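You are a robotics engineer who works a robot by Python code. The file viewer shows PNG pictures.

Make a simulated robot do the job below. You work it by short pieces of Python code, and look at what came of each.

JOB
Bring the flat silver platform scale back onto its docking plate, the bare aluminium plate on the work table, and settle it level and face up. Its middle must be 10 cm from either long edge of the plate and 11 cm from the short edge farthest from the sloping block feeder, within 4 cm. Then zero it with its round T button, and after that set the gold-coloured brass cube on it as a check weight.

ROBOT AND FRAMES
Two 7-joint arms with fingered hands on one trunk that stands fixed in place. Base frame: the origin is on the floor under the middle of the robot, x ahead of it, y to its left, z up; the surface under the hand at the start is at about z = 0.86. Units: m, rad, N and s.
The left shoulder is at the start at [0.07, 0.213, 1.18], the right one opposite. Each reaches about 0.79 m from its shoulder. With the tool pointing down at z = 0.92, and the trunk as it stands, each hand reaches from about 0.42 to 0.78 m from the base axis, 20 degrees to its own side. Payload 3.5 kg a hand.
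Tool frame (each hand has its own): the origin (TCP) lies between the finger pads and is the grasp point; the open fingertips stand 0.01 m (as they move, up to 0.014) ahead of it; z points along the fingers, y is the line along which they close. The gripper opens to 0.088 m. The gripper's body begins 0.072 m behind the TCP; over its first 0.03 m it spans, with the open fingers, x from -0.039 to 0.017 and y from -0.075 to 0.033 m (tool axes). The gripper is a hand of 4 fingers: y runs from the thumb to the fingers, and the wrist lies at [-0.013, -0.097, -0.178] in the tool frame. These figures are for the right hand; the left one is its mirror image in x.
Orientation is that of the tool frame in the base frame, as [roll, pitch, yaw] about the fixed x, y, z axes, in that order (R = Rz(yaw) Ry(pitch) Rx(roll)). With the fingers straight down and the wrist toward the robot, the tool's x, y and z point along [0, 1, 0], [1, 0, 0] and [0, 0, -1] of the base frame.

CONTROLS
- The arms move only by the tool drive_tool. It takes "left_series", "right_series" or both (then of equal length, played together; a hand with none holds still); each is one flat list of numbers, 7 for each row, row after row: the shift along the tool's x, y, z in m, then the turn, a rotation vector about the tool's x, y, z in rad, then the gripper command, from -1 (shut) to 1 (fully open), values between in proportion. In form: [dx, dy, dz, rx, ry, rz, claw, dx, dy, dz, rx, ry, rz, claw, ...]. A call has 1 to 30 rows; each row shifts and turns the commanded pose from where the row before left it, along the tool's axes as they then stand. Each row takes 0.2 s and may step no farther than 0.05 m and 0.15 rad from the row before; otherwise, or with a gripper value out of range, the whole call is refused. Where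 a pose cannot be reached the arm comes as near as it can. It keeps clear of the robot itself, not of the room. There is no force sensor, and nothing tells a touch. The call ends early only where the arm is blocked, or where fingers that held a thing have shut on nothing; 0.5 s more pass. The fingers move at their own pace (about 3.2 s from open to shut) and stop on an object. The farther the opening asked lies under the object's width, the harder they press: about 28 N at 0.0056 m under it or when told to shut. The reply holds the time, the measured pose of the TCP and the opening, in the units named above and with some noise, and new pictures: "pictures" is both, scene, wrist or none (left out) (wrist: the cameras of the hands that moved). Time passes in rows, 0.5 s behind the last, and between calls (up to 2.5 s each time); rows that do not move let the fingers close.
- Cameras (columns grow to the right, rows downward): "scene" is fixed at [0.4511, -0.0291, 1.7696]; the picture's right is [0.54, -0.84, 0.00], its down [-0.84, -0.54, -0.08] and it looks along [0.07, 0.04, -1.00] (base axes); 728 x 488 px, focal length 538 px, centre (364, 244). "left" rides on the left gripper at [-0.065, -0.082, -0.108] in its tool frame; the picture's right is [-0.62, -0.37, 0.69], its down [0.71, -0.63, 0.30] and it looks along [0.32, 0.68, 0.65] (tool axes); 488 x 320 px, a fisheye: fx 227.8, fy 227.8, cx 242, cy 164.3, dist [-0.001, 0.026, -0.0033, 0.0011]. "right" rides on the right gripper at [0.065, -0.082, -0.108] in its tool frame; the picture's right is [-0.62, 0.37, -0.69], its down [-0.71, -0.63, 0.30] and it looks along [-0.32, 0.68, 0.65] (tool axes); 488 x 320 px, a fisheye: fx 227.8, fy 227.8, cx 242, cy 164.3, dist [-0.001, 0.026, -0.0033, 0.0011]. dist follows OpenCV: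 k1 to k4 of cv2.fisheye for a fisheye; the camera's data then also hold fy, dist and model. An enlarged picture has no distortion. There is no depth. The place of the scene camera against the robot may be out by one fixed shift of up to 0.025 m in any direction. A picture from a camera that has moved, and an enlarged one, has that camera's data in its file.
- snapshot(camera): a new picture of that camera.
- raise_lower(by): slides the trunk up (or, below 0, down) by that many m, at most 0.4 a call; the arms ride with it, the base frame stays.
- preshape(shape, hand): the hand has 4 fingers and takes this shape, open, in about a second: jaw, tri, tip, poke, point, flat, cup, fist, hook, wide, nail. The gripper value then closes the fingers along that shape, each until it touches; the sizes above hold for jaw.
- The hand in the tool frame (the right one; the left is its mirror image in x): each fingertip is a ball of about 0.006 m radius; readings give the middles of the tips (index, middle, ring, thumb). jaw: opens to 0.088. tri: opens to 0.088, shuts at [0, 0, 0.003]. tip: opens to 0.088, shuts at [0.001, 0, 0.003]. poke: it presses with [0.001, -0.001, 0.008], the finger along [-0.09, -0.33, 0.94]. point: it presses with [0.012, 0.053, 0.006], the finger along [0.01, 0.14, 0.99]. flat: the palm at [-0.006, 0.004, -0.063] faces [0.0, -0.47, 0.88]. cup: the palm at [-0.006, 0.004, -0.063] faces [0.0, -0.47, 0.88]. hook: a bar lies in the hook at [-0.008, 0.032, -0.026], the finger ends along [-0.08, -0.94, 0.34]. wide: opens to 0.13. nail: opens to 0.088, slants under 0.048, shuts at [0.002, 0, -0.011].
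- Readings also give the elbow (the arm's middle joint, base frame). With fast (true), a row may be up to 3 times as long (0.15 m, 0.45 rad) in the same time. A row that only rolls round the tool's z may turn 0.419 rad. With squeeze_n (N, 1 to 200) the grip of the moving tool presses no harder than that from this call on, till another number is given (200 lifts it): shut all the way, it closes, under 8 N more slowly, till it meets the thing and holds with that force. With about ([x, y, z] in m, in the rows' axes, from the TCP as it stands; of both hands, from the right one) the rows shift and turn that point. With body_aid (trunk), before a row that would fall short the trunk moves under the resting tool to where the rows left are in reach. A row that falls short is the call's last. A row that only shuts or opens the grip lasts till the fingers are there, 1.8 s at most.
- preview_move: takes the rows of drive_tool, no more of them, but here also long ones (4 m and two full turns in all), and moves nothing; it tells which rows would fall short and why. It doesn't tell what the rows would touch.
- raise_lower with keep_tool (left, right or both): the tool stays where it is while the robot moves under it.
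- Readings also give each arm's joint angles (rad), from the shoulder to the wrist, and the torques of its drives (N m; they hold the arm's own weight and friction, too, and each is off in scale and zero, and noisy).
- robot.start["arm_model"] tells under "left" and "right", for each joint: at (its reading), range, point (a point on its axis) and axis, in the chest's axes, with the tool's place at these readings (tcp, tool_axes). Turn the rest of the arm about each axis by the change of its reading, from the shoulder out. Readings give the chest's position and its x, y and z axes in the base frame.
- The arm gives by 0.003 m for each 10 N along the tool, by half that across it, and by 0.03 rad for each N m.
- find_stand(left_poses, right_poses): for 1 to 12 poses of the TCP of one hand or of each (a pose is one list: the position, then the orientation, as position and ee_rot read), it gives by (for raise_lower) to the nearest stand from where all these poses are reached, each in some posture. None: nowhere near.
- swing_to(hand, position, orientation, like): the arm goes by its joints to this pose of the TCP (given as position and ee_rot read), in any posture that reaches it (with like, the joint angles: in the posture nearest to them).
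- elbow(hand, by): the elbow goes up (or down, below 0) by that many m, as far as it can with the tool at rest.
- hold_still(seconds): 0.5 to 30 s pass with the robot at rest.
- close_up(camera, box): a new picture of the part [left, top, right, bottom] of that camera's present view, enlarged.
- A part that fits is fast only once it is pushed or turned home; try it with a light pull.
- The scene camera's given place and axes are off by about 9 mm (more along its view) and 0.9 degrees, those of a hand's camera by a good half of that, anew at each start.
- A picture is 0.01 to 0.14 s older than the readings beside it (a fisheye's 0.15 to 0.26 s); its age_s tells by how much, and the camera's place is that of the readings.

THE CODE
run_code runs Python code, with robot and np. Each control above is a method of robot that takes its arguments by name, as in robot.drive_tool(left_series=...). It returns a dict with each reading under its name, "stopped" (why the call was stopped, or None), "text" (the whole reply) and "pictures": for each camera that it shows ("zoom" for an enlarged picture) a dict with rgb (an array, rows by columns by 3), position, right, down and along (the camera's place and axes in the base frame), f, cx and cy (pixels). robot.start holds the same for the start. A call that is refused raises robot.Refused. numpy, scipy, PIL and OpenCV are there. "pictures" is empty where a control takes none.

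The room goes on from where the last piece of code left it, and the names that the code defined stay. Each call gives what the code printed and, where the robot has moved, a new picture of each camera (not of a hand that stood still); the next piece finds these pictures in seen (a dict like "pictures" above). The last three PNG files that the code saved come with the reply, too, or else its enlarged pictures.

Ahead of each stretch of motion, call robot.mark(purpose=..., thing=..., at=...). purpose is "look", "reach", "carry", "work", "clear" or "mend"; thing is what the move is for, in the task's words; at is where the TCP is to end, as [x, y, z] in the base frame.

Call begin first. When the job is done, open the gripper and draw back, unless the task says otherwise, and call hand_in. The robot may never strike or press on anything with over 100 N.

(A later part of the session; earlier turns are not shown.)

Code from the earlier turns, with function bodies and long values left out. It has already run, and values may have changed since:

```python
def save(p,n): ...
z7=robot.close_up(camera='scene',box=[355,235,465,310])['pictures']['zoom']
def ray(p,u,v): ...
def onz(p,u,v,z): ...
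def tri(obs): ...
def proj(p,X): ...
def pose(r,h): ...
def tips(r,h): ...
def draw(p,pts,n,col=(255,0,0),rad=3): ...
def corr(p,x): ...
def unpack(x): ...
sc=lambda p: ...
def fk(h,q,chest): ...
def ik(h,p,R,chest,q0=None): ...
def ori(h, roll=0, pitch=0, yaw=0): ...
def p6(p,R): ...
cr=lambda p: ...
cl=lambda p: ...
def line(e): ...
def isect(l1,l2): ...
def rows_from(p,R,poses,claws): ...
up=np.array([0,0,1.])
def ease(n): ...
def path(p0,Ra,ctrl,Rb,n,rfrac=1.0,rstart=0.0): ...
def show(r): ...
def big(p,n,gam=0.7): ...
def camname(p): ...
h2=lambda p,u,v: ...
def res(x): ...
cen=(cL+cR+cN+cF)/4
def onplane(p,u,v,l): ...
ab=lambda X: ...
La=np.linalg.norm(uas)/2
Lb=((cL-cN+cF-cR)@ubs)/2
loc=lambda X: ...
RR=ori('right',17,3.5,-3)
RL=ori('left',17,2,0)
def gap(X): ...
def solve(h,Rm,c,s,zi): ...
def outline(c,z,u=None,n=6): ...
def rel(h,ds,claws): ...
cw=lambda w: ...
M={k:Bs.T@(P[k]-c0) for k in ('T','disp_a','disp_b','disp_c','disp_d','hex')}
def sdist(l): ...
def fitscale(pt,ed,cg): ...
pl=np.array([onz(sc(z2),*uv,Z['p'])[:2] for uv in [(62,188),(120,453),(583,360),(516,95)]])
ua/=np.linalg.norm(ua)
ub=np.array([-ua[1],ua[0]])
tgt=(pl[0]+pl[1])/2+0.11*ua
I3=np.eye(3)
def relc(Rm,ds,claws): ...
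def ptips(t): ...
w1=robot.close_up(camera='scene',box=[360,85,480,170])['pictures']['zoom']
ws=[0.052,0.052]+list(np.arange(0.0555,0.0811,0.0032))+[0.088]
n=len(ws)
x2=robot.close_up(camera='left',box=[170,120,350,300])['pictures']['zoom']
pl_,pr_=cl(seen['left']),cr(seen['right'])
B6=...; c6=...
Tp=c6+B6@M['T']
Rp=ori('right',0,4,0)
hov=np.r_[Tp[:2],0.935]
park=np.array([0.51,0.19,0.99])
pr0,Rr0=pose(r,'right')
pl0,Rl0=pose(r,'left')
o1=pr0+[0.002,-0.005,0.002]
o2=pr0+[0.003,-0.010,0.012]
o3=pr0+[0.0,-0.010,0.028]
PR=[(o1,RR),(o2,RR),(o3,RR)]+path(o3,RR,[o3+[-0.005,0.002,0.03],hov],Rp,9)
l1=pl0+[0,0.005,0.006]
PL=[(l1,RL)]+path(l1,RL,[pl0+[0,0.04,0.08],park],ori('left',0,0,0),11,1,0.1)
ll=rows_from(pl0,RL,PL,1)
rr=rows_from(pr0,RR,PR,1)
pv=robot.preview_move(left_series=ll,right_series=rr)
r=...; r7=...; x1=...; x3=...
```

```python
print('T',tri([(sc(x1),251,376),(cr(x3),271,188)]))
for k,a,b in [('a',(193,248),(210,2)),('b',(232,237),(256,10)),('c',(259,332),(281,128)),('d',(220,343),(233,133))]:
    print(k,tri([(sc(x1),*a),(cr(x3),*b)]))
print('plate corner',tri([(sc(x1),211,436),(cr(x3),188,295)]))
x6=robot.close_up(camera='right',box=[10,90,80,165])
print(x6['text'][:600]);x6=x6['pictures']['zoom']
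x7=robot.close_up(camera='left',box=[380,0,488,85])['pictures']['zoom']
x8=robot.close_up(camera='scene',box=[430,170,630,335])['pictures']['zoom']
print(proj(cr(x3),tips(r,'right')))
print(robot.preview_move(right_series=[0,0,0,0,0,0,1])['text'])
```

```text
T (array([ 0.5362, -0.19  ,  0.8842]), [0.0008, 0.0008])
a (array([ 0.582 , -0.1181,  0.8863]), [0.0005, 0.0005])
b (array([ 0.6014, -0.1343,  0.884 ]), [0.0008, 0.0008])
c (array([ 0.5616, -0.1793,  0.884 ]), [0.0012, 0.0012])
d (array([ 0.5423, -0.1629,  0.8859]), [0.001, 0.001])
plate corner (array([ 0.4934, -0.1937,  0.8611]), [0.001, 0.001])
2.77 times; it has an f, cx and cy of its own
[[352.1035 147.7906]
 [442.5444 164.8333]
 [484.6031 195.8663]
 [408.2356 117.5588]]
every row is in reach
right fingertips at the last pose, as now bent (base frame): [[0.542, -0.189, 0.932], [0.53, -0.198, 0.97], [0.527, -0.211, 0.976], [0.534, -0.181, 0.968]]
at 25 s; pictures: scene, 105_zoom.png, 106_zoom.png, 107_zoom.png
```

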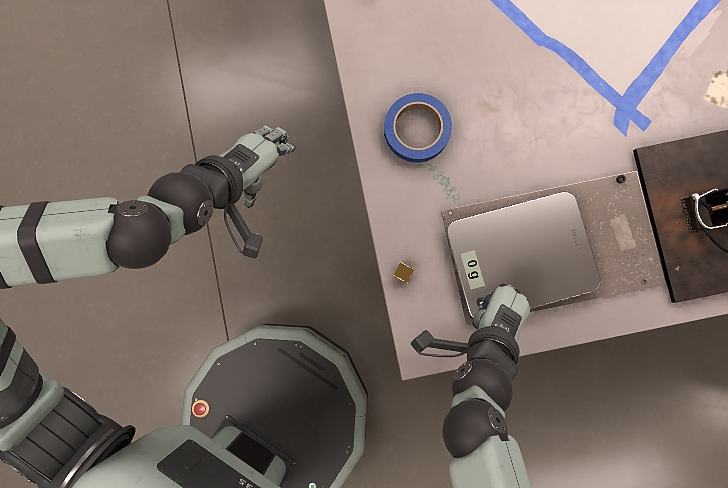

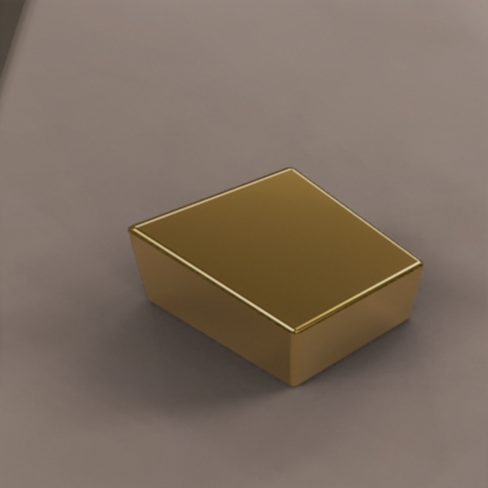

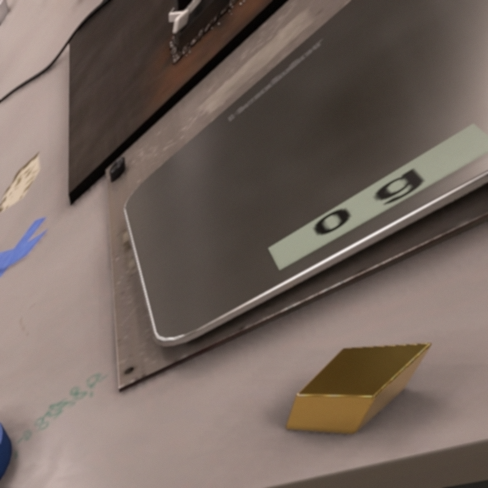

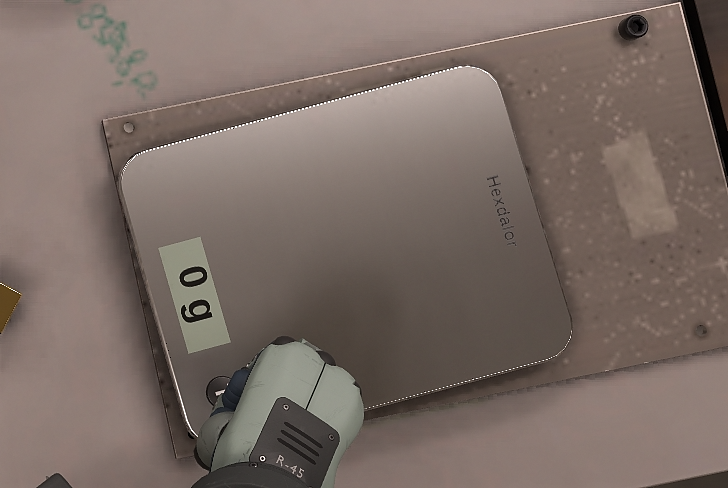

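```python
print('hex',tri([(sc(x8),501,211),(cl(x7),277,79)]),'a',tri([(sc(x1),193,248),(cl(x7),278,270)]),'b',tri([(sc(x1),232,237),(cl(x7),267,248)]),'c',tri([(sc(x1),259,332),(cl(x7),476,124)]),'pc',tri([(sc(x1),144,133),(cl(x7),119,389)]))
Tp=np.array([0.536,-0.190,0.885])
tipl=np.array([0.0011,0.005,0.0043])
touch=Tp+[0,0,0.006]-Rp@tipl;print(touch)
p0,Rn=pose(r,'right')
PR=path(p0,Rp,[np.r_[touch[:2],0.92],touch+[0,0,0.004]],Rp,5)+[(touch+[0,0,0.0015],Rp),(touch+[0,0,-0.001],Rp),(touch+[0,0,-0.003],Rp)]
robot.mark(purpose='work',thing='round T button of the scale',at=[float(v) for v in PR[-1][0]])
r=robot.drive_tool(right_series=rows_from(p0,Rp,PR,1));show(r);r8=r
print(tips(r,'right'))
def force(ra,rb,h):
    q=np.array(rb[h+'_joint angles']);J=np.array([(fk(h,q+1e-5*e,np.zeros(3))[0]-fk(h,q,np.zeros(3))[0])/1e-5 for e in np.eye(7)])
    w=1/np.array([0.7,0.5,0.4,0.4,0.1,0.1,0.1]);dt=np.array(rb[h+'_joint torques'])-ra[h+'_joint torques']
    return np.linalg.lstsq(J*w[:,None],dt*w,rcond=None)[0]
print('force',force(r7,r8,'right'))
x1=robot.close_up(camera='scene',box=[430,230,580,340])['pictures']['zoom']
x3=robot.close_up(camera='right',box=[150,100,290,250])['pictures']['zoom']
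x7=robot.close_up(camera='left',box=[420,0,488,50])['pictures']['zoom']
```

```text
hex (array([ 0.704 , -0.2657,  0.8835]), [0.0007, 0.0007]) a (array([ 0.5831, -0.1186,  0.8832]), [0.0006, 0.0006]) b (array([ 0.6021, -0.1352,  0.8824]), [0.0003, 0.0003]) c (array([ 0.5615, -0.181 ,  0.8817]), [0.0002, 0.0002]) pc (array([ 0.6303, -0.0554,  0.8622]), [0.0001, 0.0001])
[ 0.5307 -0.1911  0.8949]
stopped None t 27.5 chest [0.0033, -0.0001, 1.0587]
left [0.5104, 0.1887, 0.9898] [-3.14, 0.002, 1.574] w 0.0864 
   tips [[-0.006, 0.05, 0.0015], [0.0088, 0.0501, 0.0037], [0.023, 0.0503, 0.0012], [-0.0002, -0.0504, 0.001]] 
   q [2.59, 0.614, 0.831, 1.99, 0.983, -0.079, -0.283] tau [9.68, -2.87, 4.45, -3.75, -0.25, 0.42, -0.01]
right [0.5291, -0.1902, 0.8924] [3.066, -0.007, 1.569] w 0.0 
   tips [[0.0023, -0.0006, 0.002], [-0.0071, -0.0026, -0.039], [-0.0216, -0.0063, -0.0467], [0.0055, -0.0028, -0.0341]] 
   q [2.436, 0.545, 0.609, 2.059, 0.703, 0.255, -0.236] tau [11.78, -3.54, 3.65, -4.39, -0.26, 0.28, -0.02]
[[ 0.5287 -0.1879  0.8904]
 [ 0.5235 -0.1976  0.931 ]
 [ 0.5193 -0.2121  0.9383]
 [ 0.5237 -0.1849  0.9262]]
force [ 1.4508  0.2367 -3.7665]
at 27 s; pictures: scene, right, 111_zoom.png, 112_zoom.png, 113_zoom.png
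```

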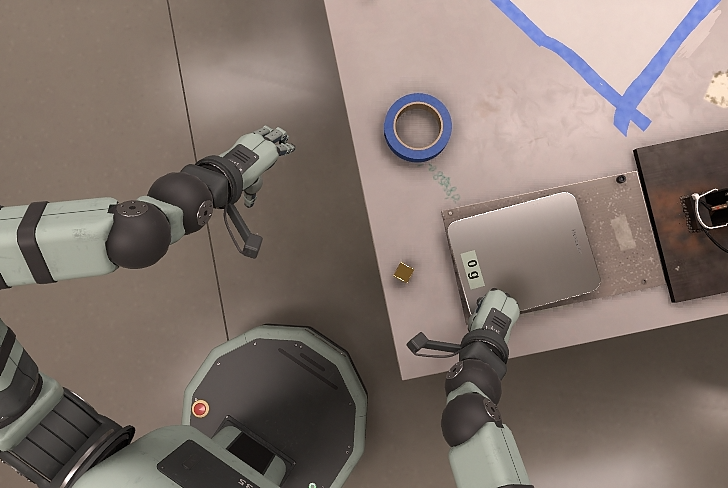

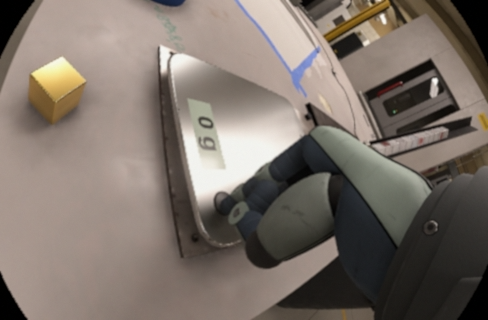

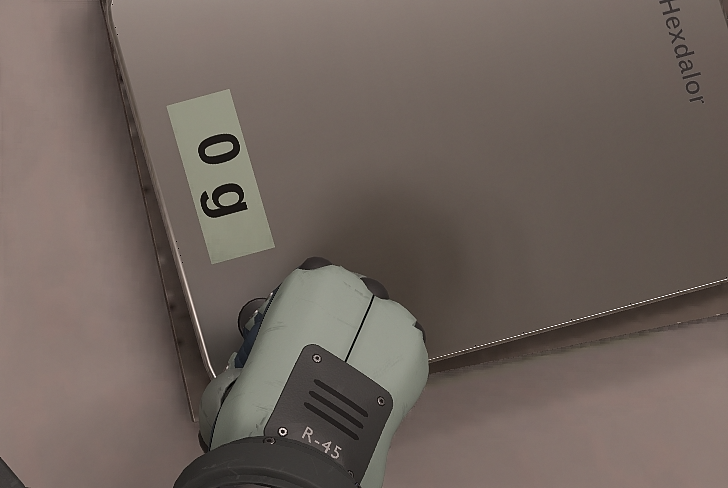

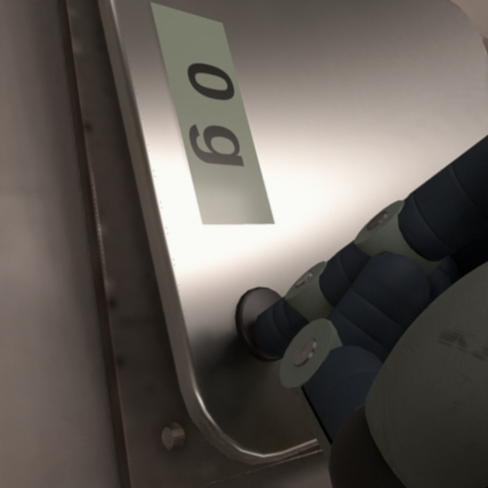

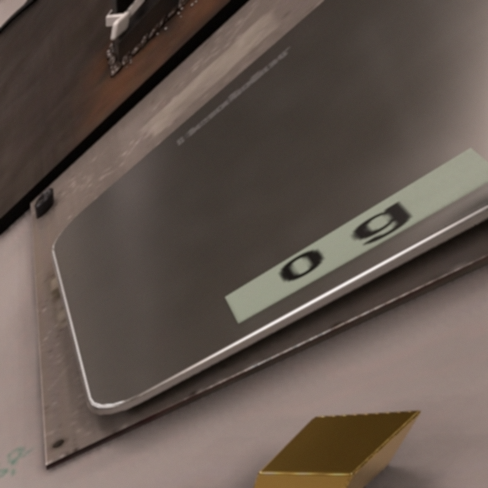

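```python
for k,a,b,c in [('a',(166,105),(150,2),(239,323)),('b',(230,89),(222,22),(224,297)),('c',(275,247),(275,224),(472,148)),('d',(211,264),(202,224),None)]:
    print(k,tri([(sc(x1),*a),(cr(x3),*b)]), tri([(cl(x7),*c),(cr(x3),*b)]) if c else '')
x9=robot.close_up(camera='right',box=[200,178,250,228])['pictures']['zoom']
th=np.linspace(0,2*np.pi,24)
draw(cr(x9),np.vstack([np.c_[0.5358+0.009*np.cos(th),-0.1902+0.009*np.sin(th),np.full(24,0.8835)],tips(r,'right')[0],tips(r,'right')[0]-0.006*up]),'a.png')
big(x9,'b.png',0.6)
```

```text
a (array([ 0.5832, -0.1181,  0.8825]), [0.0007, 0.0007]) (array([ 0.5821, -0.1176,  0.8836]), [0.0003, 0.0003])
b (array([ 0.6012, -0.1341,  0.8827]), [0.0011, 0.0011]) (array([ 0.6005, -0.1331,  0.8835]), [0.0005, 0.0005])
c (array([ 0.5618, -0.1793,  0.8822]), [0.001, 0.001]) (array([ 0.56  , -0.1775,  0.8843]), [0.0002, 0.0002])
d (array([ 0.5435, -0.1631,  0.8826]), [0.0009, 0.0009])
at 27 s; pictures: a.png, b.png
```

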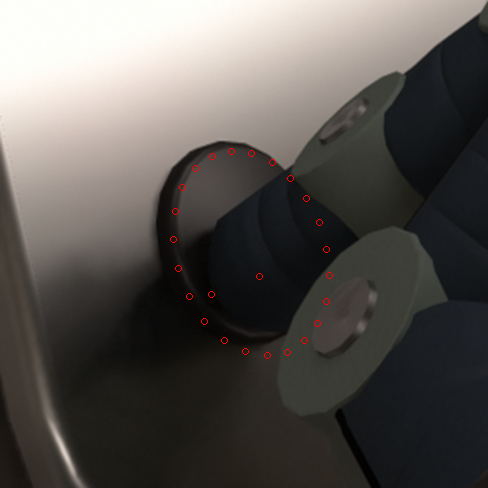

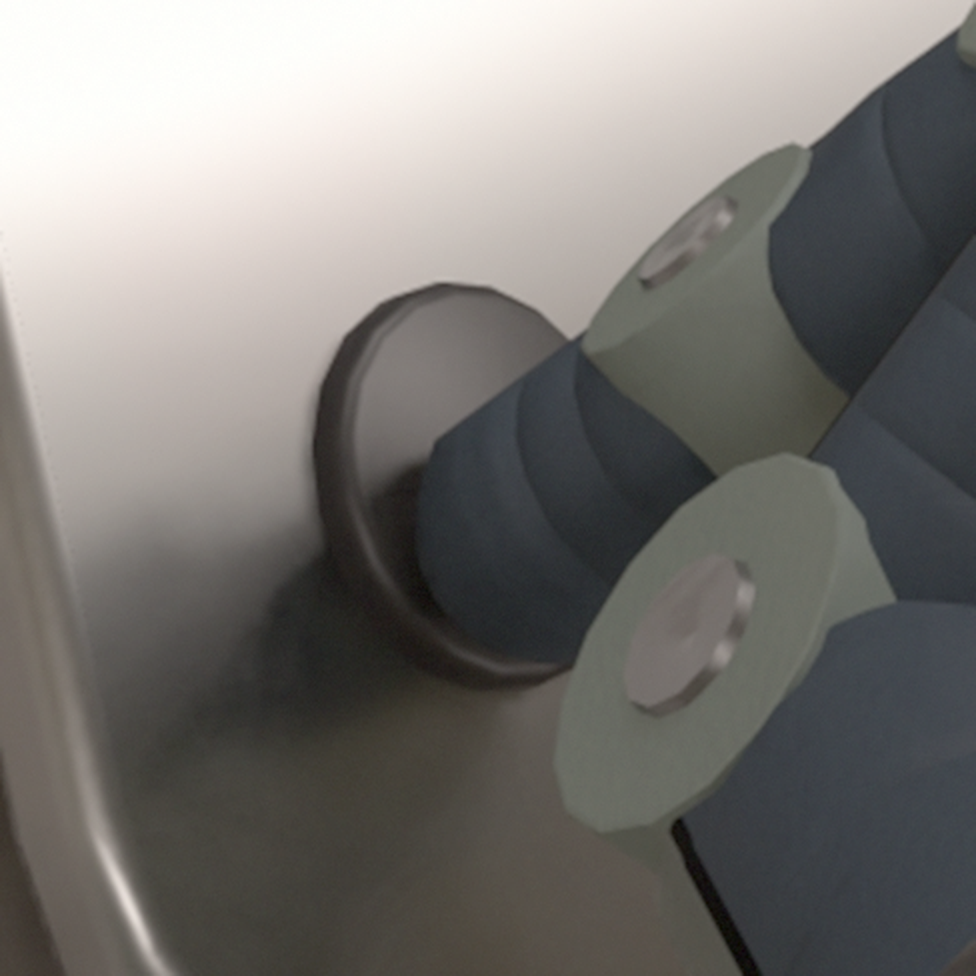

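```python
ds=[[0.004,-0.001,0.001],[0.0055,-0.0015,-0.002],[0.0055,-0.0015,-0.0045]]
robot.mark(purpose='work',thing='round T button of the scale',at=[float(v) for v in pose(r,'right')[0]+ds[-1]])
r=robot.drive_tool(right_series=relc(Rp,ds,1));show(r);r9=r
print(tips(r,'right'));print('force',force(r8,r9,'right'))
x10=robot.close_up(camera='right',box=[200,178,250,228])['pictures']['zoom']
x3=robot.close_up(camera='right',box=[150,100,290,250])['pictures']['zoom']
x7b=robot.close_up(camera='left',box=[420,0,488,50])['pictures']['zoom']
big(x10,'a.png',0.6);save(x3,'b.png');save(x7b,'c.png')
```

```text
stopped None t 28.5 chest [0.0012, -0.0008, 1.0588]
left [0.5111, 0.1892, 0.9901] [-3.14, 0.002, 1.574] w 0.0864 
   tips [[-0.006, 0.05, 0.0015], [0.0088, 0.0501, 0.0037], [0.023, 0.0503, 0.0012], [-0.0002, -0.0504, 0.001]] 
   q [2.587, 0.614, 0.829, 1.986, 0.981, -0.077, -0.286] tau [10.08, -3.23, 4.23, -3.62, -0.33, 0.43, 0.03]
right [0.5369, -0.1921, 0.8904] [3.065, -0.005, 1.57] w 0.0 
   tips [[0.0021, -0.002, 0.0019], [-0.0071, -0.0026, -0.039], [-0.0216, -0.0063, -0.0467], [0.0051, -0.0033, -0.0352]] 
   q [2.423, 0.546, 0.604, 2.035, 0.688, 0.253, -0.255] tau [9.57, -3.07, 2.4, -3.3, -0.01, -0.22, -0.04]
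[[ 0.5351 -0.19    0.8884]
 [ 0.5313 -0.1994  0.9291]
 [ 0.527  -0.2139  0.9364]
 [ 0.5309 -0.1872  0.9253]]
force [-0.0648 -0.0607 -4.7116]
at 28 s; pictures: scene, right, a.png, b.png, c.png
```

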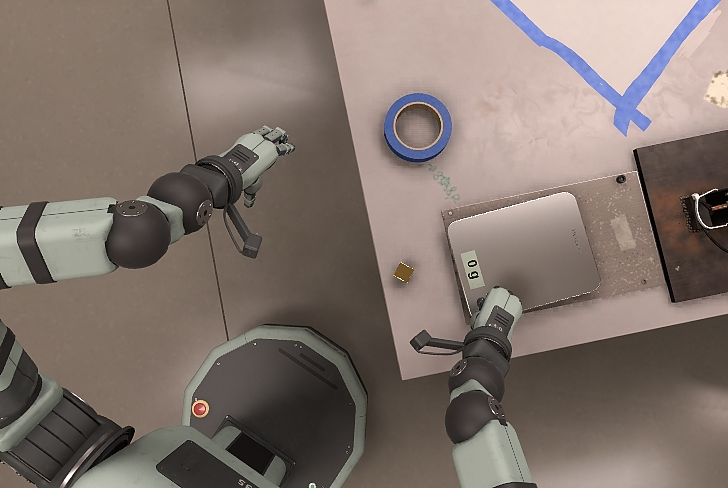

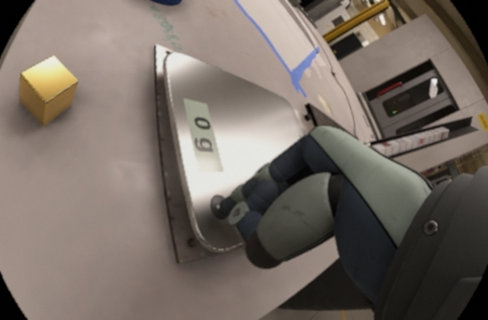

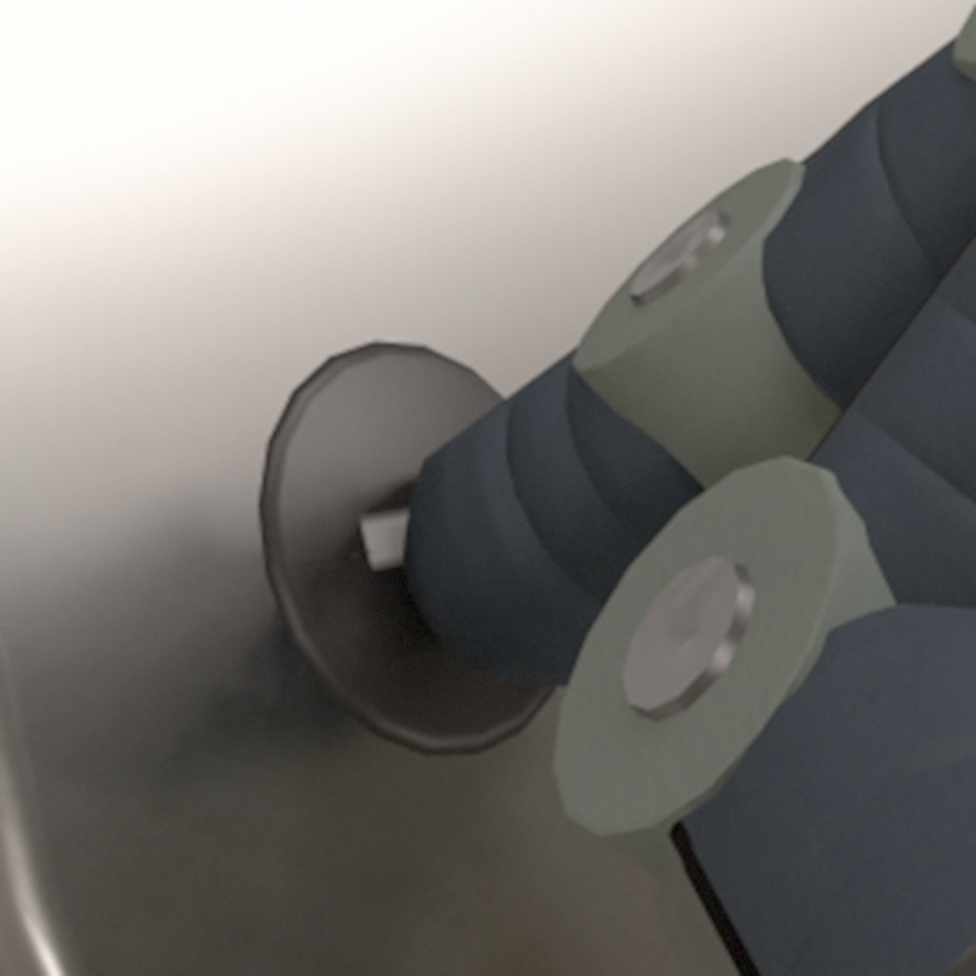

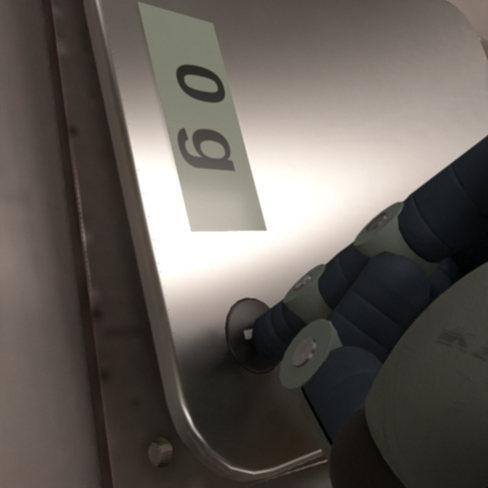

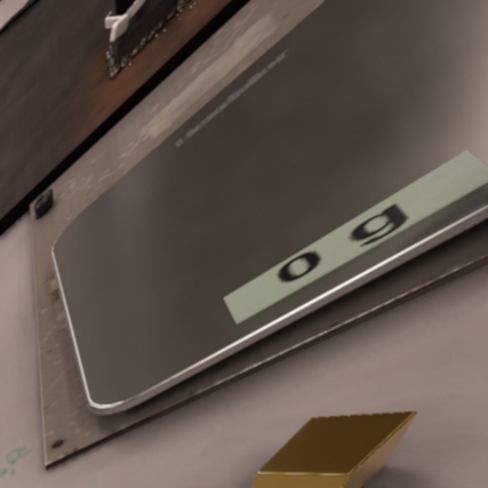

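```python
r=robot.drive_tool(right_series=relc(Rp,[[0,0,-0.002]],1));show(r);r10=r
print(tips(r,'right'));print('force',force(r8,r10,'right'))
x11=robot.close_up(camera='right',box=[200,178,250,228])['pictures']['zoom']
x12=robot.close_up(camera='right',box=[10,50,90,130])['pictures']['zoom']
big(x11,'a.png',0.6);save(x12,'b.png')
cub=[tri([(sc(z7),*a),(cr(x6),*b)]) for a,b in [((304,176),(290,167)),((394,224),(423,263)),((347,313),(295,334)),((257,265),(129,229))]]
print(cub)
```

```text
stopped None t 29.2 chest [0.0023, -0.0007, 1.0598]
left [0.5109, 0.1893, 0.9902] [-3.142, 0.002, 1.574] w 0.0864 
   tips [[-0.006, 0.05, 0.0015], [0.0088, 0.0501, 0.0037], [0.023, 0.0503, 0.0012], [-0.0002, -0.0504, 0.001]] 
   q [2.585, 0.614, 0.829, 1.984, 0.981, -0.077, -0.286] tau [9.96, -3.56, 4.5, -3.73, -0.31, 0.36, 0.0]
right [0.5373, -0.192, 0.8907] [3.062, -0.007, 1.568] w 0.0 
   tips [[0.0021, -0.002, 0.0019], [-0.0071, -0.0026, -0.039], [-0.0216, -0.0063, -0.0467], [0.0051, -0.0033, -0.0352]] 
   q [2.421, 0.545, 0.604, 2.033, 0.686, 0.257, -0.255] tau [8.02, -3.69, 2.04, -2.61, -0.07, -0.63, -0.07]
[[ 0.5355 -0.1899  0.8887]
 [ 0.5316 -0.1994  0.9293]
 [ 0.5272 -0.2139  0.9366]
 [ 0.5312 -0.1871  0.9256]]
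force [-0.1552  0.8549 -7.8479]
[(array([ 0.5174, -0.0449,  0.887 ]), [0.0005, 0.0005]), (array([ 0.5195, -0.0699,  0.8878]), [0.0008, 0.0008]), (array([ 0.4947, -0.0724,  0.8891]), [0.0005, 0.0005]), (array([ 0.4926, -0.0475,  0.8875]), [0.0001, 0.0001])]
at 29 s; pictures: scene, a.png, b.png
```

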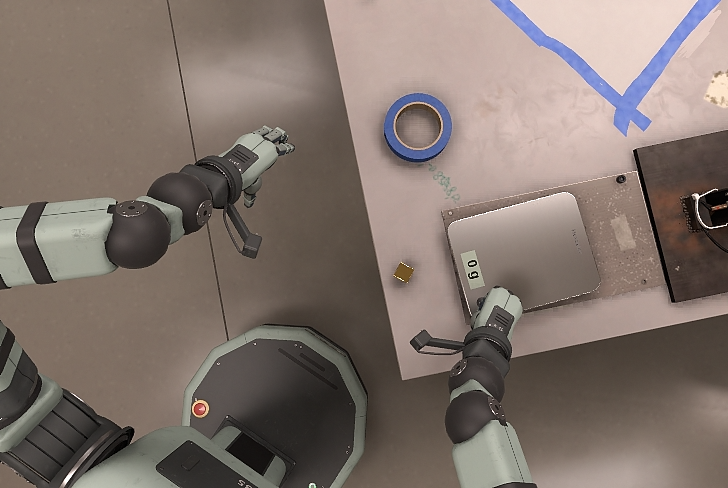

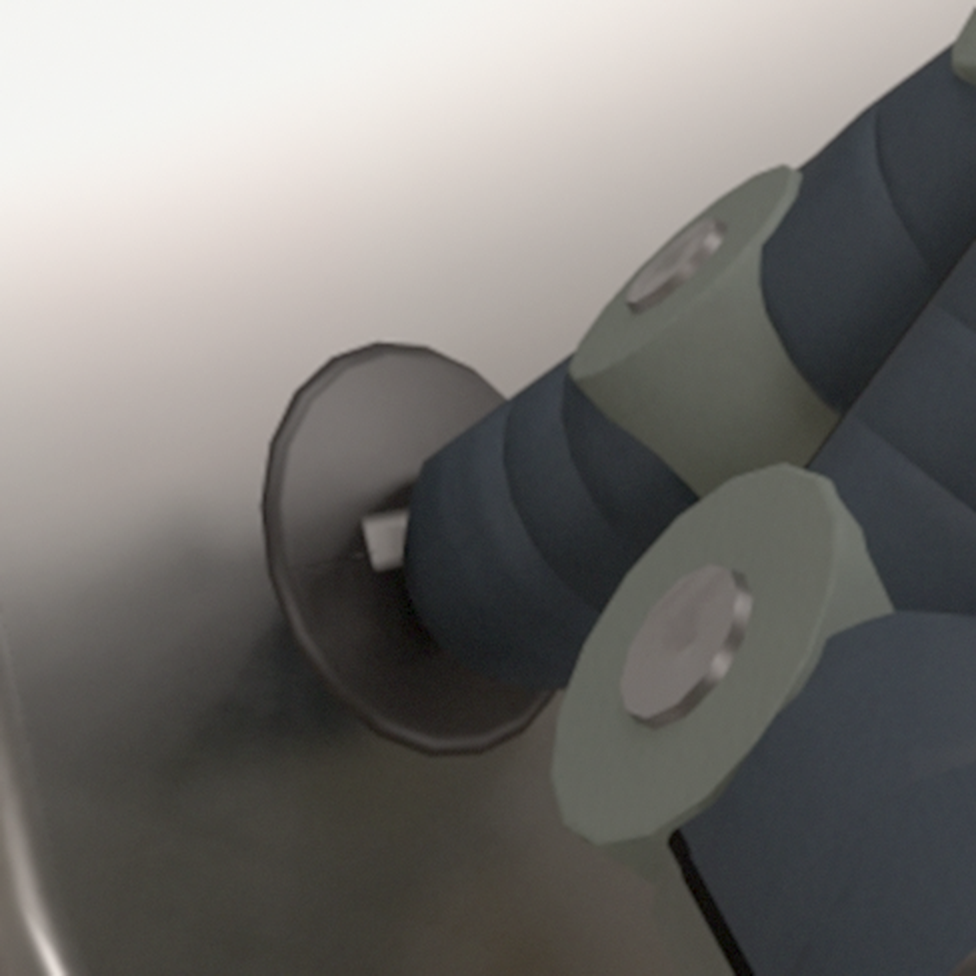

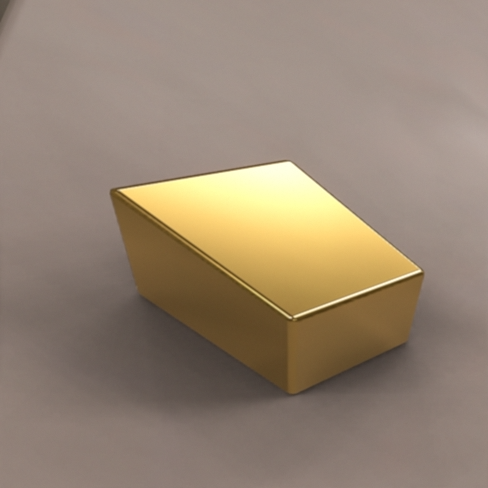

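```python
cube=np.array([0.5062,-0.0588,0.8735]);Rc=ori('right',0,0,5.3)
p0=pose(r,'right')[0]+[-0.002,0,-0.0045]
hov=np.r_[cube[:2],0.925]
a1=p0+[0,0,0.007];a2=p0+[0,0,0.02]
PR=[(a1,Rp),(a2,Rp)]+path(a2,Rp,[a2+[0,0.01,0.03],hov+[0,-0.02,0.015],hov],Rc,7)
rr=rows_from(p0,Rp,PR,1)
pv=robot.preview_move(right_series=rr);print(pv['text'])
if 'every row is in reach' in pv['text']:
    robot.mark(purpose='reach',thing='gold-coloured brass cube',at=[float(v) for v in cube+0.003*up])
    r=robot.drive_tool(right_series=rr)
    r=robot.preshape(shape='tri',hand='right');show(r);r11=r
    print(tips(r,'right'))
    x1=robot.close_up(camera='scene',box=[350,200,560,345])['pictures']['zoom']
    x3=robot.close_up(camera='right',box=[140,130,310,300])['pictures']['zoom']
```

```text
every row is in reach
right fingertips at the last pose, as now bent (base frame): [[0.504, -0.058, 0.923], [0.504, -0.067, 0.964], [0.502, -0.082, 0.972], [0.503, -0.055, 0.96]]
stopped None t 32.5 chest [0.0052, 0.0006, 1.059]
left [0.5116, 0.1896, 0.9902] [-3.138, 0.002, 1.574] w 0.0864 
   tips [[-0.006, 0.05, 0.0015], [0.0088, 0.0501, 0.0037], [0.023, 0.0503, 0.0012], [-0.0002, -0.0504, 0.001]] 
   q [2.59, 0.613, 0.829, 1.984, 0.983, -0.082, -0.286] tau [10.23, -3.15, 4.27, -3.55, -0.24, 0.4, 0.02]
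right [0.5046, -0.0596, 0.9255] [3.14, -0.005, 1.66] w 0.0788 
   tips [[0.0066, 0.0468, 0.0028], [-0.0077, 0.0449, 0.004], [-0.0216, -0.0063, -0.0467], [0.0014, -0.0473, 0.0013]] 
   q [2.459, 0.218, 0.841, 1.983, 0.803, 0.037, 0.021] tau [13.07, 1.12, 3.52, -5.07, -0.15, 0.47, 0.05]
[[ 0.5506 -0.0488  0.9228]
 [ 0.55   -0.0632  0.9215]
 [ 0.5002 -0.0819  0.9721]
 [ 0.4574 -0.0624  0.9241]]
at 33 s; pictures: scene, right, 128_zoom.png, 129_zoom.png
```

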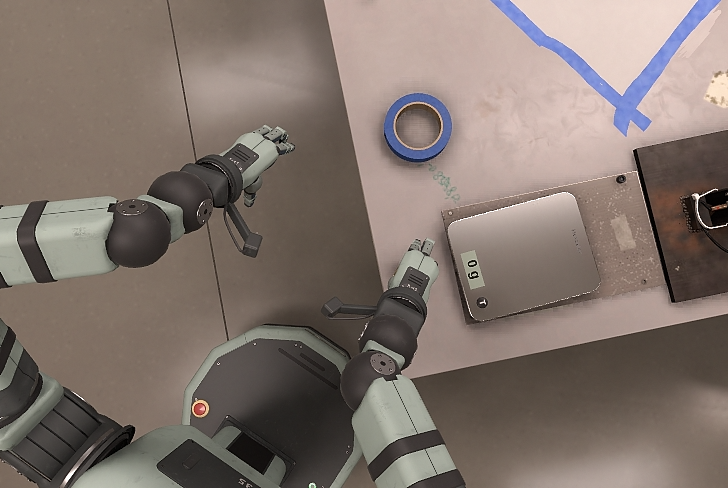

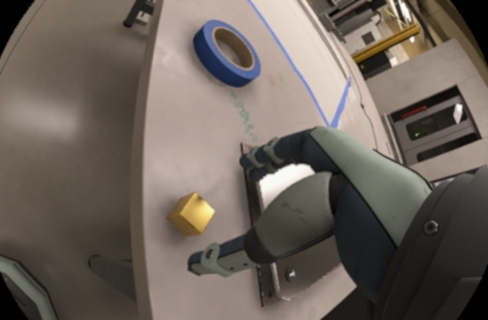

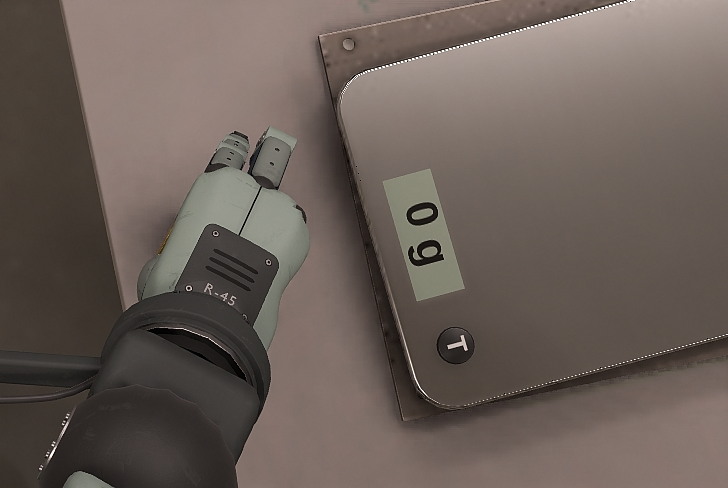

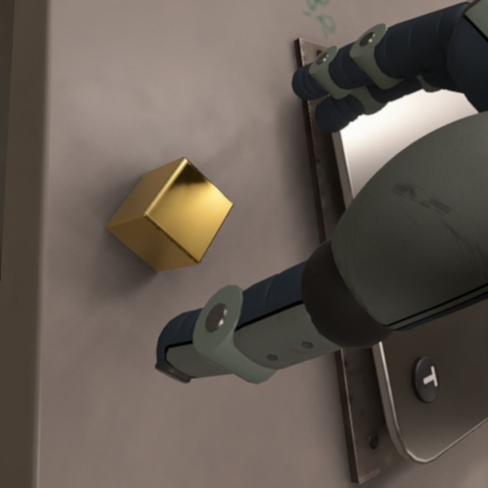

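```python
cc=np.array([onz(cr(x3),u,v,0.886) for u,v in [(186,157),(234,204),(199,263),(144,215)]]);print(cc,cc.mean(0))
if np.linalg.norm(cc.mean(0)[:2]-cube[:2])<0.005:
    g=np.r_[(cc.mean(0)[:2]+cube[:2])/2,0.8775]
    p0=pose(r,'right')[0]
    PR=path(p0,Rc,[np.r_[g[:2],0.905],g],Rc,6)+[(g,Rc)]*2
    rr=rows_from(p0,Rc,PR,[cw(w) for w in (0.075,0.068,0.062,0.056,0.05,0.044)]+[-1,-1])
    r=robot.drive_tool(right_series=rr,squeeze_n=12);show(r);r12=r
    print(tips(r,'right'))
    x3=robot.close_up(camera='right',box=[150,140,300,280])['pictures']['zoom']
    x7=robot.close_up(camera='left',box=[420,15,488,100])['pictures']['zoom']
```

```text
[[ 0.5208 -0.0447  0.886 ]
 [ 0.523  -0.069   0.886 ]
 [ 0.4984 -0.071   0.886 ]
 [ 0.4959 -0.0468  0.886 ]] [ 0.5095 -0.0579  0.886 ]
stopped None t 36.6 chest [0.0032, 0.001, 1.0605]
left [0.5116, 0.1897, 0.9902] [-3.138, 0.002, 1.574] w 0.0864 
   tips [[-0.006, 0.05, 0.0015], [0.0088, 0.0501, 0.0037], [0.023, 0.0503, 0.0012], [-0.0002, -0.0504, 0.001]] 
   q [2.588, 0.614, 0.829, 1.986, 0.983, -0.08, -0.284] tau [10.32, -2.7, 4.51, -3.35, -0.27, 0.41, 0.04]
right [0.5093, -0.0571, 0.8763] [3.14, -0.003, 1.66] w 0.0198 
   tips [[0.0076, 0.0117, 0.0036], [-0.0077, 0.011, 0.0031], [-0.0208, -0.0053, -0.0521], [0.0, -0.0222, 0.0018]] 
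   q [2.33, 0.188, 0.81, 1.974, 0.78, 0.169, 0.028] tau [14.16, 0.72, 3.64, -4.61, -0.07, 0.45, 0.03]
[[ 0.5203 -0.0485  0.8727]
 [ 0.5209 -0.0638  0.8732]
 [ 0.5058 -0.0785  0.9283]
 [ 0.4872 -0.0591  0.8745]]
at 37 s; pictures: scene, right, 132_zoom.png, 133_zoom.png
```

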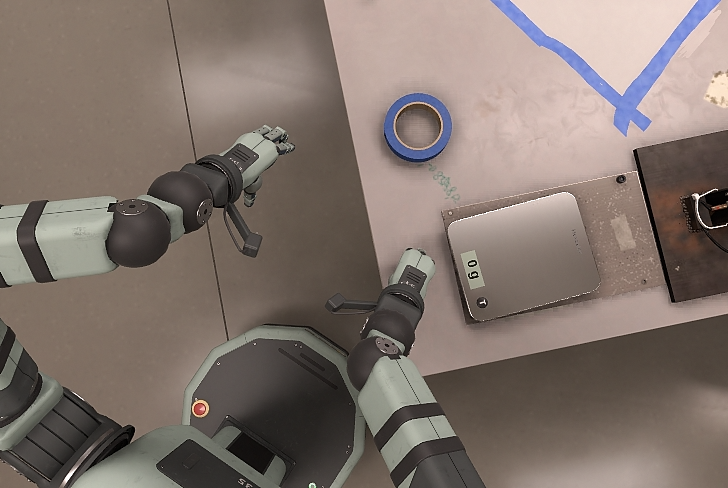

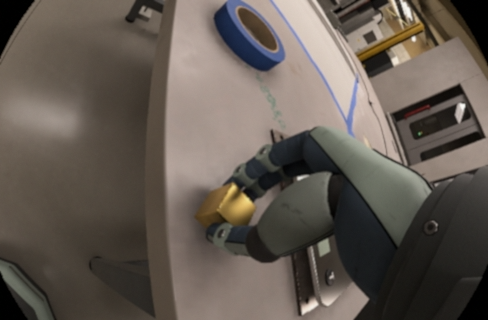

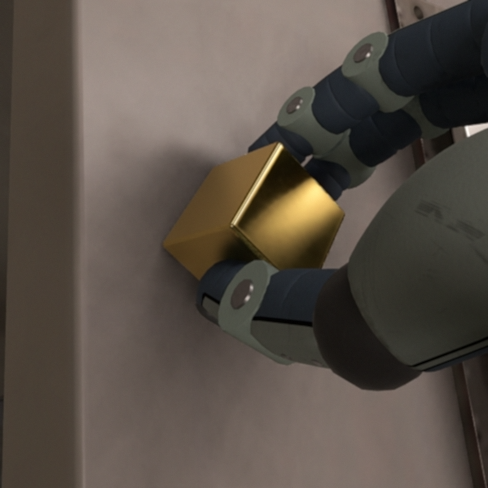

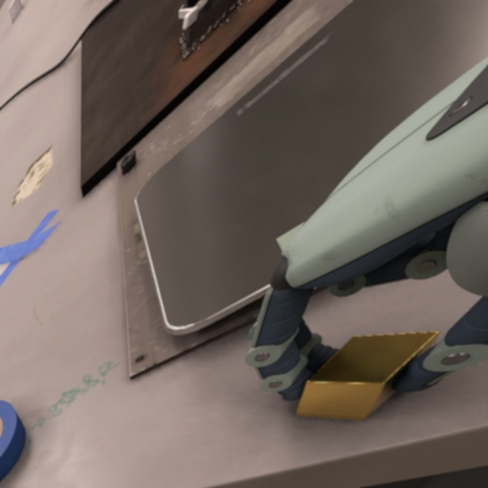

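```python
p0=pose(r,'right')[0]
Dv=np.r_[c6[:2]+[0.005,0.0005]-p0[:2],0.0228]
ds=[[0,0,0.004],[0,0,0.014],[0,0,0.028]]
ds+=[p for p,_ in path(np.array(ds[-1]),I3,[[0.005,-0.005,0.065],Dv+[0,0,0.045],Dv+[0,0,0.007]],I3,10)]+[Dv+[0,0,0.003],Dv]
rr=relc(Rc,ds,-1)
pv=robot.preview_move(right_series=rr);print(pv['text'])
if 'every row is in reach' in pv['text']:
    robot.mark(purpose='carry',thing='gold-coloured brass cube',at=[float(v) for v in p0+Dv])
    r=robot.drive_tool(right_series=rr);show(r);r13=r
    print(tips(r,'right'))
    x3=robot.close_up(camera='right',box=[150,140,300,280])['pictures']['zoom']
    x7=robot.close_up(camera='left',box=[400,0,468,50])['pictures']['zoom']
    x8=robot.close_up(camera='scene',box=[430,170,630,335])['pictures']['zoom']
```

```text
every row is in reach
right fingertips at the last pose, as now bent (base frame): [[0.653, -0.199, 0.896], [0.654, -0.214, 0.896], [0.638, -0.229, 0.95], [0.62, -0.209, 0.897]]
stopped None t 40.0 chest [0.0044, -0.0004, 1.0599]
left [0.5116, 0.189, 0.9904] [-3.138, 0.002, 1.574] w 0.0864 
   tips [[-0.006, 0.05, 0.0015], [0.0088, 0.0501, 0.0037], [0.023, 0.0503, 0.0012], [-0.0002, -0.0504, 0.001]] 
   q [2.59, 0.614, 0.829, 1.988, 0.983, -0.08, -0.284] tau [9.7, -3.3, 4.48, -3.84, -0.28, 0.41, 0.02]
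right [0.6433, -0.2065, 0.8995] [3.139, -0.005, 1.66] w 0.0187 
   tips [[0.0073, 0.0112, 0.0034], [-0.0077, 0.011, 0.0031], [-0.0214, -0.0045, -0.0548], [0.0, -0.0222, 0.0018]] 
   q [2.236, 0.407, 0.581, 1.445, 0.539, -0.145, -0.539] tau [16.29, -2.14, 4.22, -5.36, -0.83, 0.37, -0.01]
[[ 0.6538 -0.1982  0.8962]
 [ 0.6549 -0.2132  0.8964]
 [ 0.6406 -0.2285  0.9542]
 [ 0.6212 -0.2085  0.8976]]
at 40 s; pictures: scene, right, 137_zoom.png, 138_zoom.png, 139_zoom.png
```

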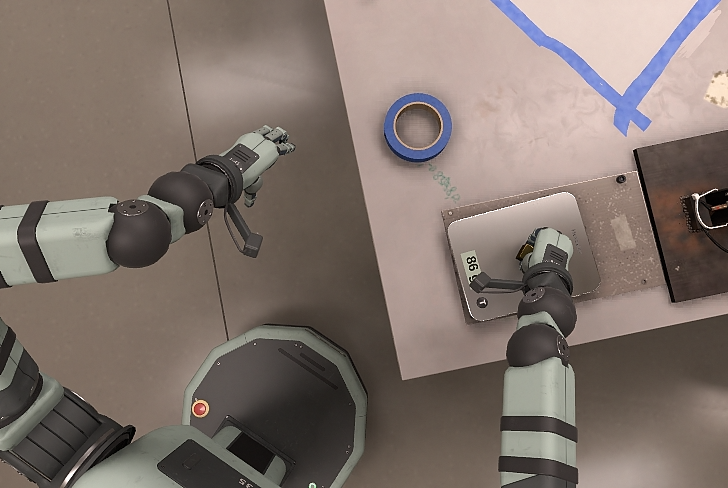

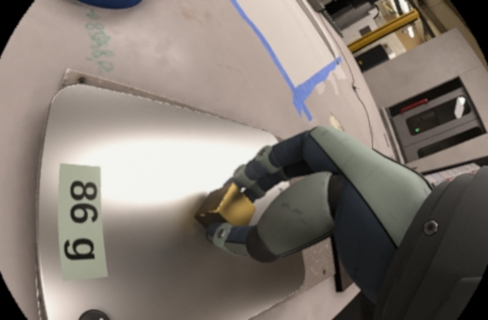

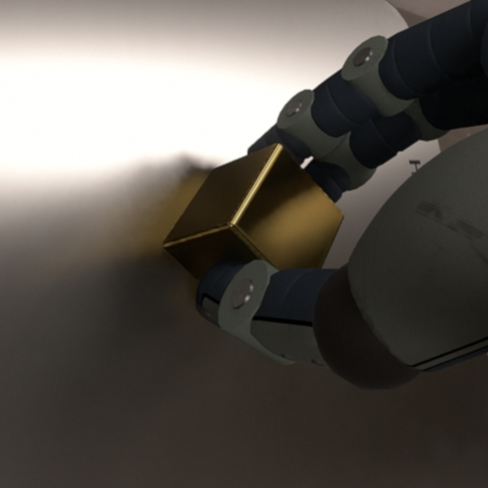

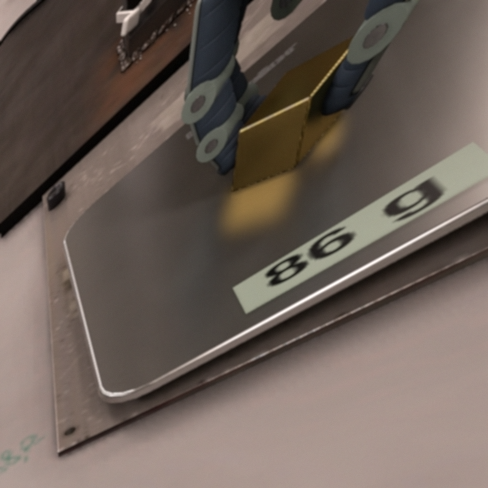

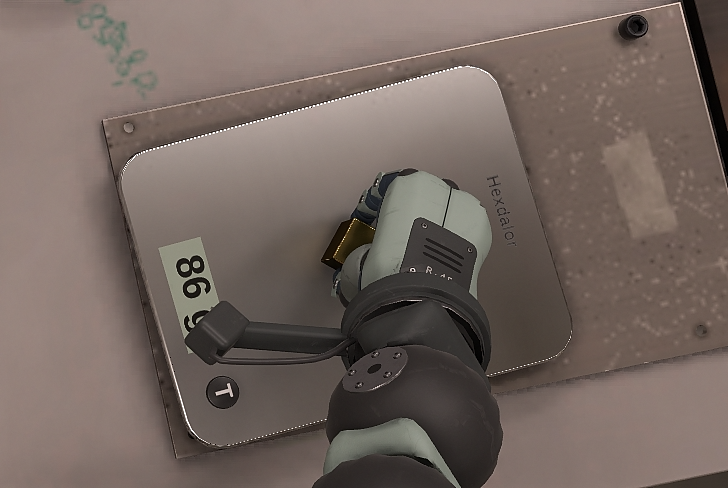

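```python
p0=pose(r,'right')[0];end=np.array([0.52,-0.29,1.02])
a1=p0+[0,0,0.006];a2=p0+[0,0,0.02]
PR=[(p0,Rc),(a1,Rc),(a2,Rc)]+path(a2,Rc,[a2+[0,0,0.06],end],ori('right'),8)
rr=rows_from(p0,Rc,PR,[cw(0.05),cw(0.056),cw(0.062)]+[1]*8)
pv=robot.preview_move(right_series=rr);print(pv['text'])
if 'every row is in reach' in pv['text']:
    robot.mark(purpose='clear',thing='gold-coloured brass cube',at=[float(v) for v in end])
    r=robot.drive_tool(right_series=rr);show(r);r14=r
    x7=robot.close_up(camera='left',box=[400,0,468,50])['pictures']['zoom']
    x8=robot.close_up(camera='scene',box=[430,170,630,335])['pictures']['zoom']
```

```text
every row is in reach
right fingertips at the last pose, as now bent (base frame): [[0.53, -0.284, 1.016], [0.53, -0.299, 1.016], [0.515, -0.312, 1.074], [0.497, -0.291, 1.017]]
stopped None t 43.9 chest [0.0017, -0.0003, 1.0591]
left [0.511, 0.1878, 0.9886] [-3.138, 0.0, 1.574] w 0.0864 
   tips [[-0.006, 0.05, 0.0015], [0.0088, 0.0501, 0.0037], [0.023, 0.0503, 0.0012], [-0.0002, -0.0504, 0.001]] 
   q [2.588, 0.613, 0.829, 1.983, 0.983, -0.084, -0.288] tau [9.9, -3.46, 4.65, -3.47, -0.24, 0.41, -0.01]
right [0.519, -0.2913, 1.0177] [3.138, -0.003, 1.575] w 0.0826 
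   tips [[0.0074, 0.0485, 0.0029], [-0.0075, 0.0498, 0.0043], [-0.0211, -0.0067, -0.0459], [-0.0002, -0.0498, 0.0014]] 
   q [2.82, 0.723, 0.476, 1.874, 0.813, -0.239, -0.572] tau [10.56, -7.2, 4.74, -5.39, -0.53, 0.27, 0.03]
at 44 s; pictures: scene, right, 143_zoom.png, 144_zoom.png
```

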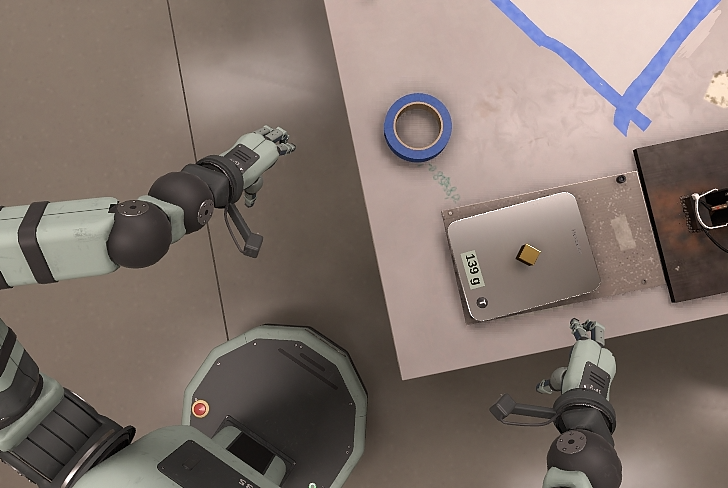

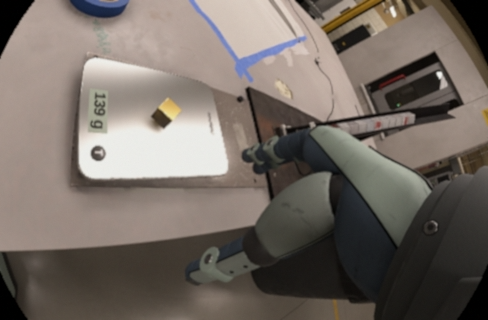

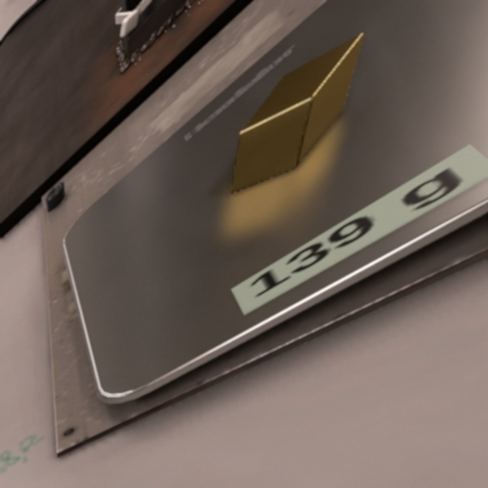

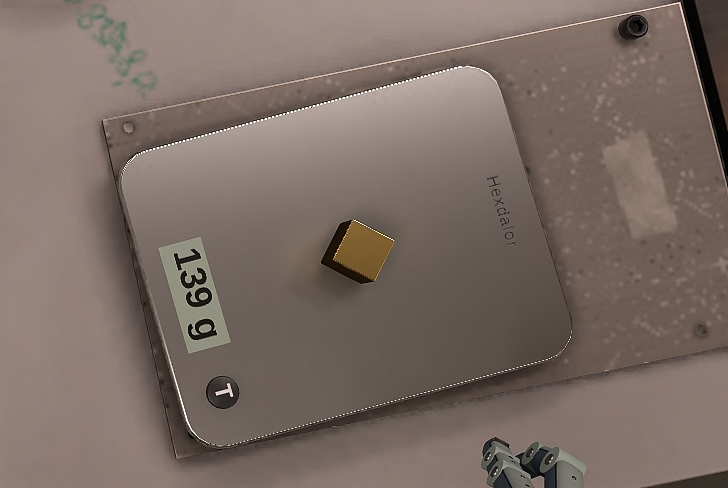

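```python
pr_=cr(seen['right'])
cf,Bf=fitscale([('T',sc(x8),223,392),('T',pr_,98,153),('disp_a',sc(x8),158,248),('disp_b',sc(x8),201,236),('disp_c',sc(x8),231,342),('disp_d',sc(x8),188,354),
 ('disp_a',cl(x7),244,315),('disp_b',cl(x7),231,290),('disp_c',cl(x7),472,145),('hex',sc(x8),501,211),('hex',cl(x7),243,91),('hex',pr_,211,124)],
 [(sc(x8),140,152),(sc(x8),455,67),(sc(x8),499,90),(sc(x8),571,322),(sc(x8),550,358),(sc(x8),235,445),(sc(x8),121,190)],np.r_[tgt,0.883])
print('to long edges',(pl[0]-cf[:2])@ub,(cf[:2]-pl[1])@ub,'to short edge',(cf[:2]-pl[0])@ua,'tilt',np.degrees(np.arccos(Bf[2,2])))
print('roll',onz(sc(w1),354,235,0.885),'was under',cen)
```

```text
centre [ 0.6372 -0.2068  0.8809] rot deg [-0.5707  0.3454  3.3264] res [-0.8 -0.1 -0.1  0.7 -0.2  0.3 -0.2  0.5 -0.1 -0.8 -0.3 -0.1 -0.7 -0.  -0.1 -0.3  0.9 -0.2  0.3 -0.4  0.6  0.3 -0.3  0.6  0.6  0.1  0.2  0.   0.1
 -0.  -0.   0.6 -1.2  0.6 -0.4  0.7  0.7  0.5  0.1  0.1  0.   0.6 -0. ]
to long edges 0.10145229380390265 0.0923428933621229 to short edge 0.11257690211120112 tilt 0.6669764102196547
roll [0.7234 0.0547 0.885 ] was under [0.7224 0.0554]
at 44 s; pictures: none, as the robot has not moved
```

Request:
hand_in()

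```text
Handed in.
```

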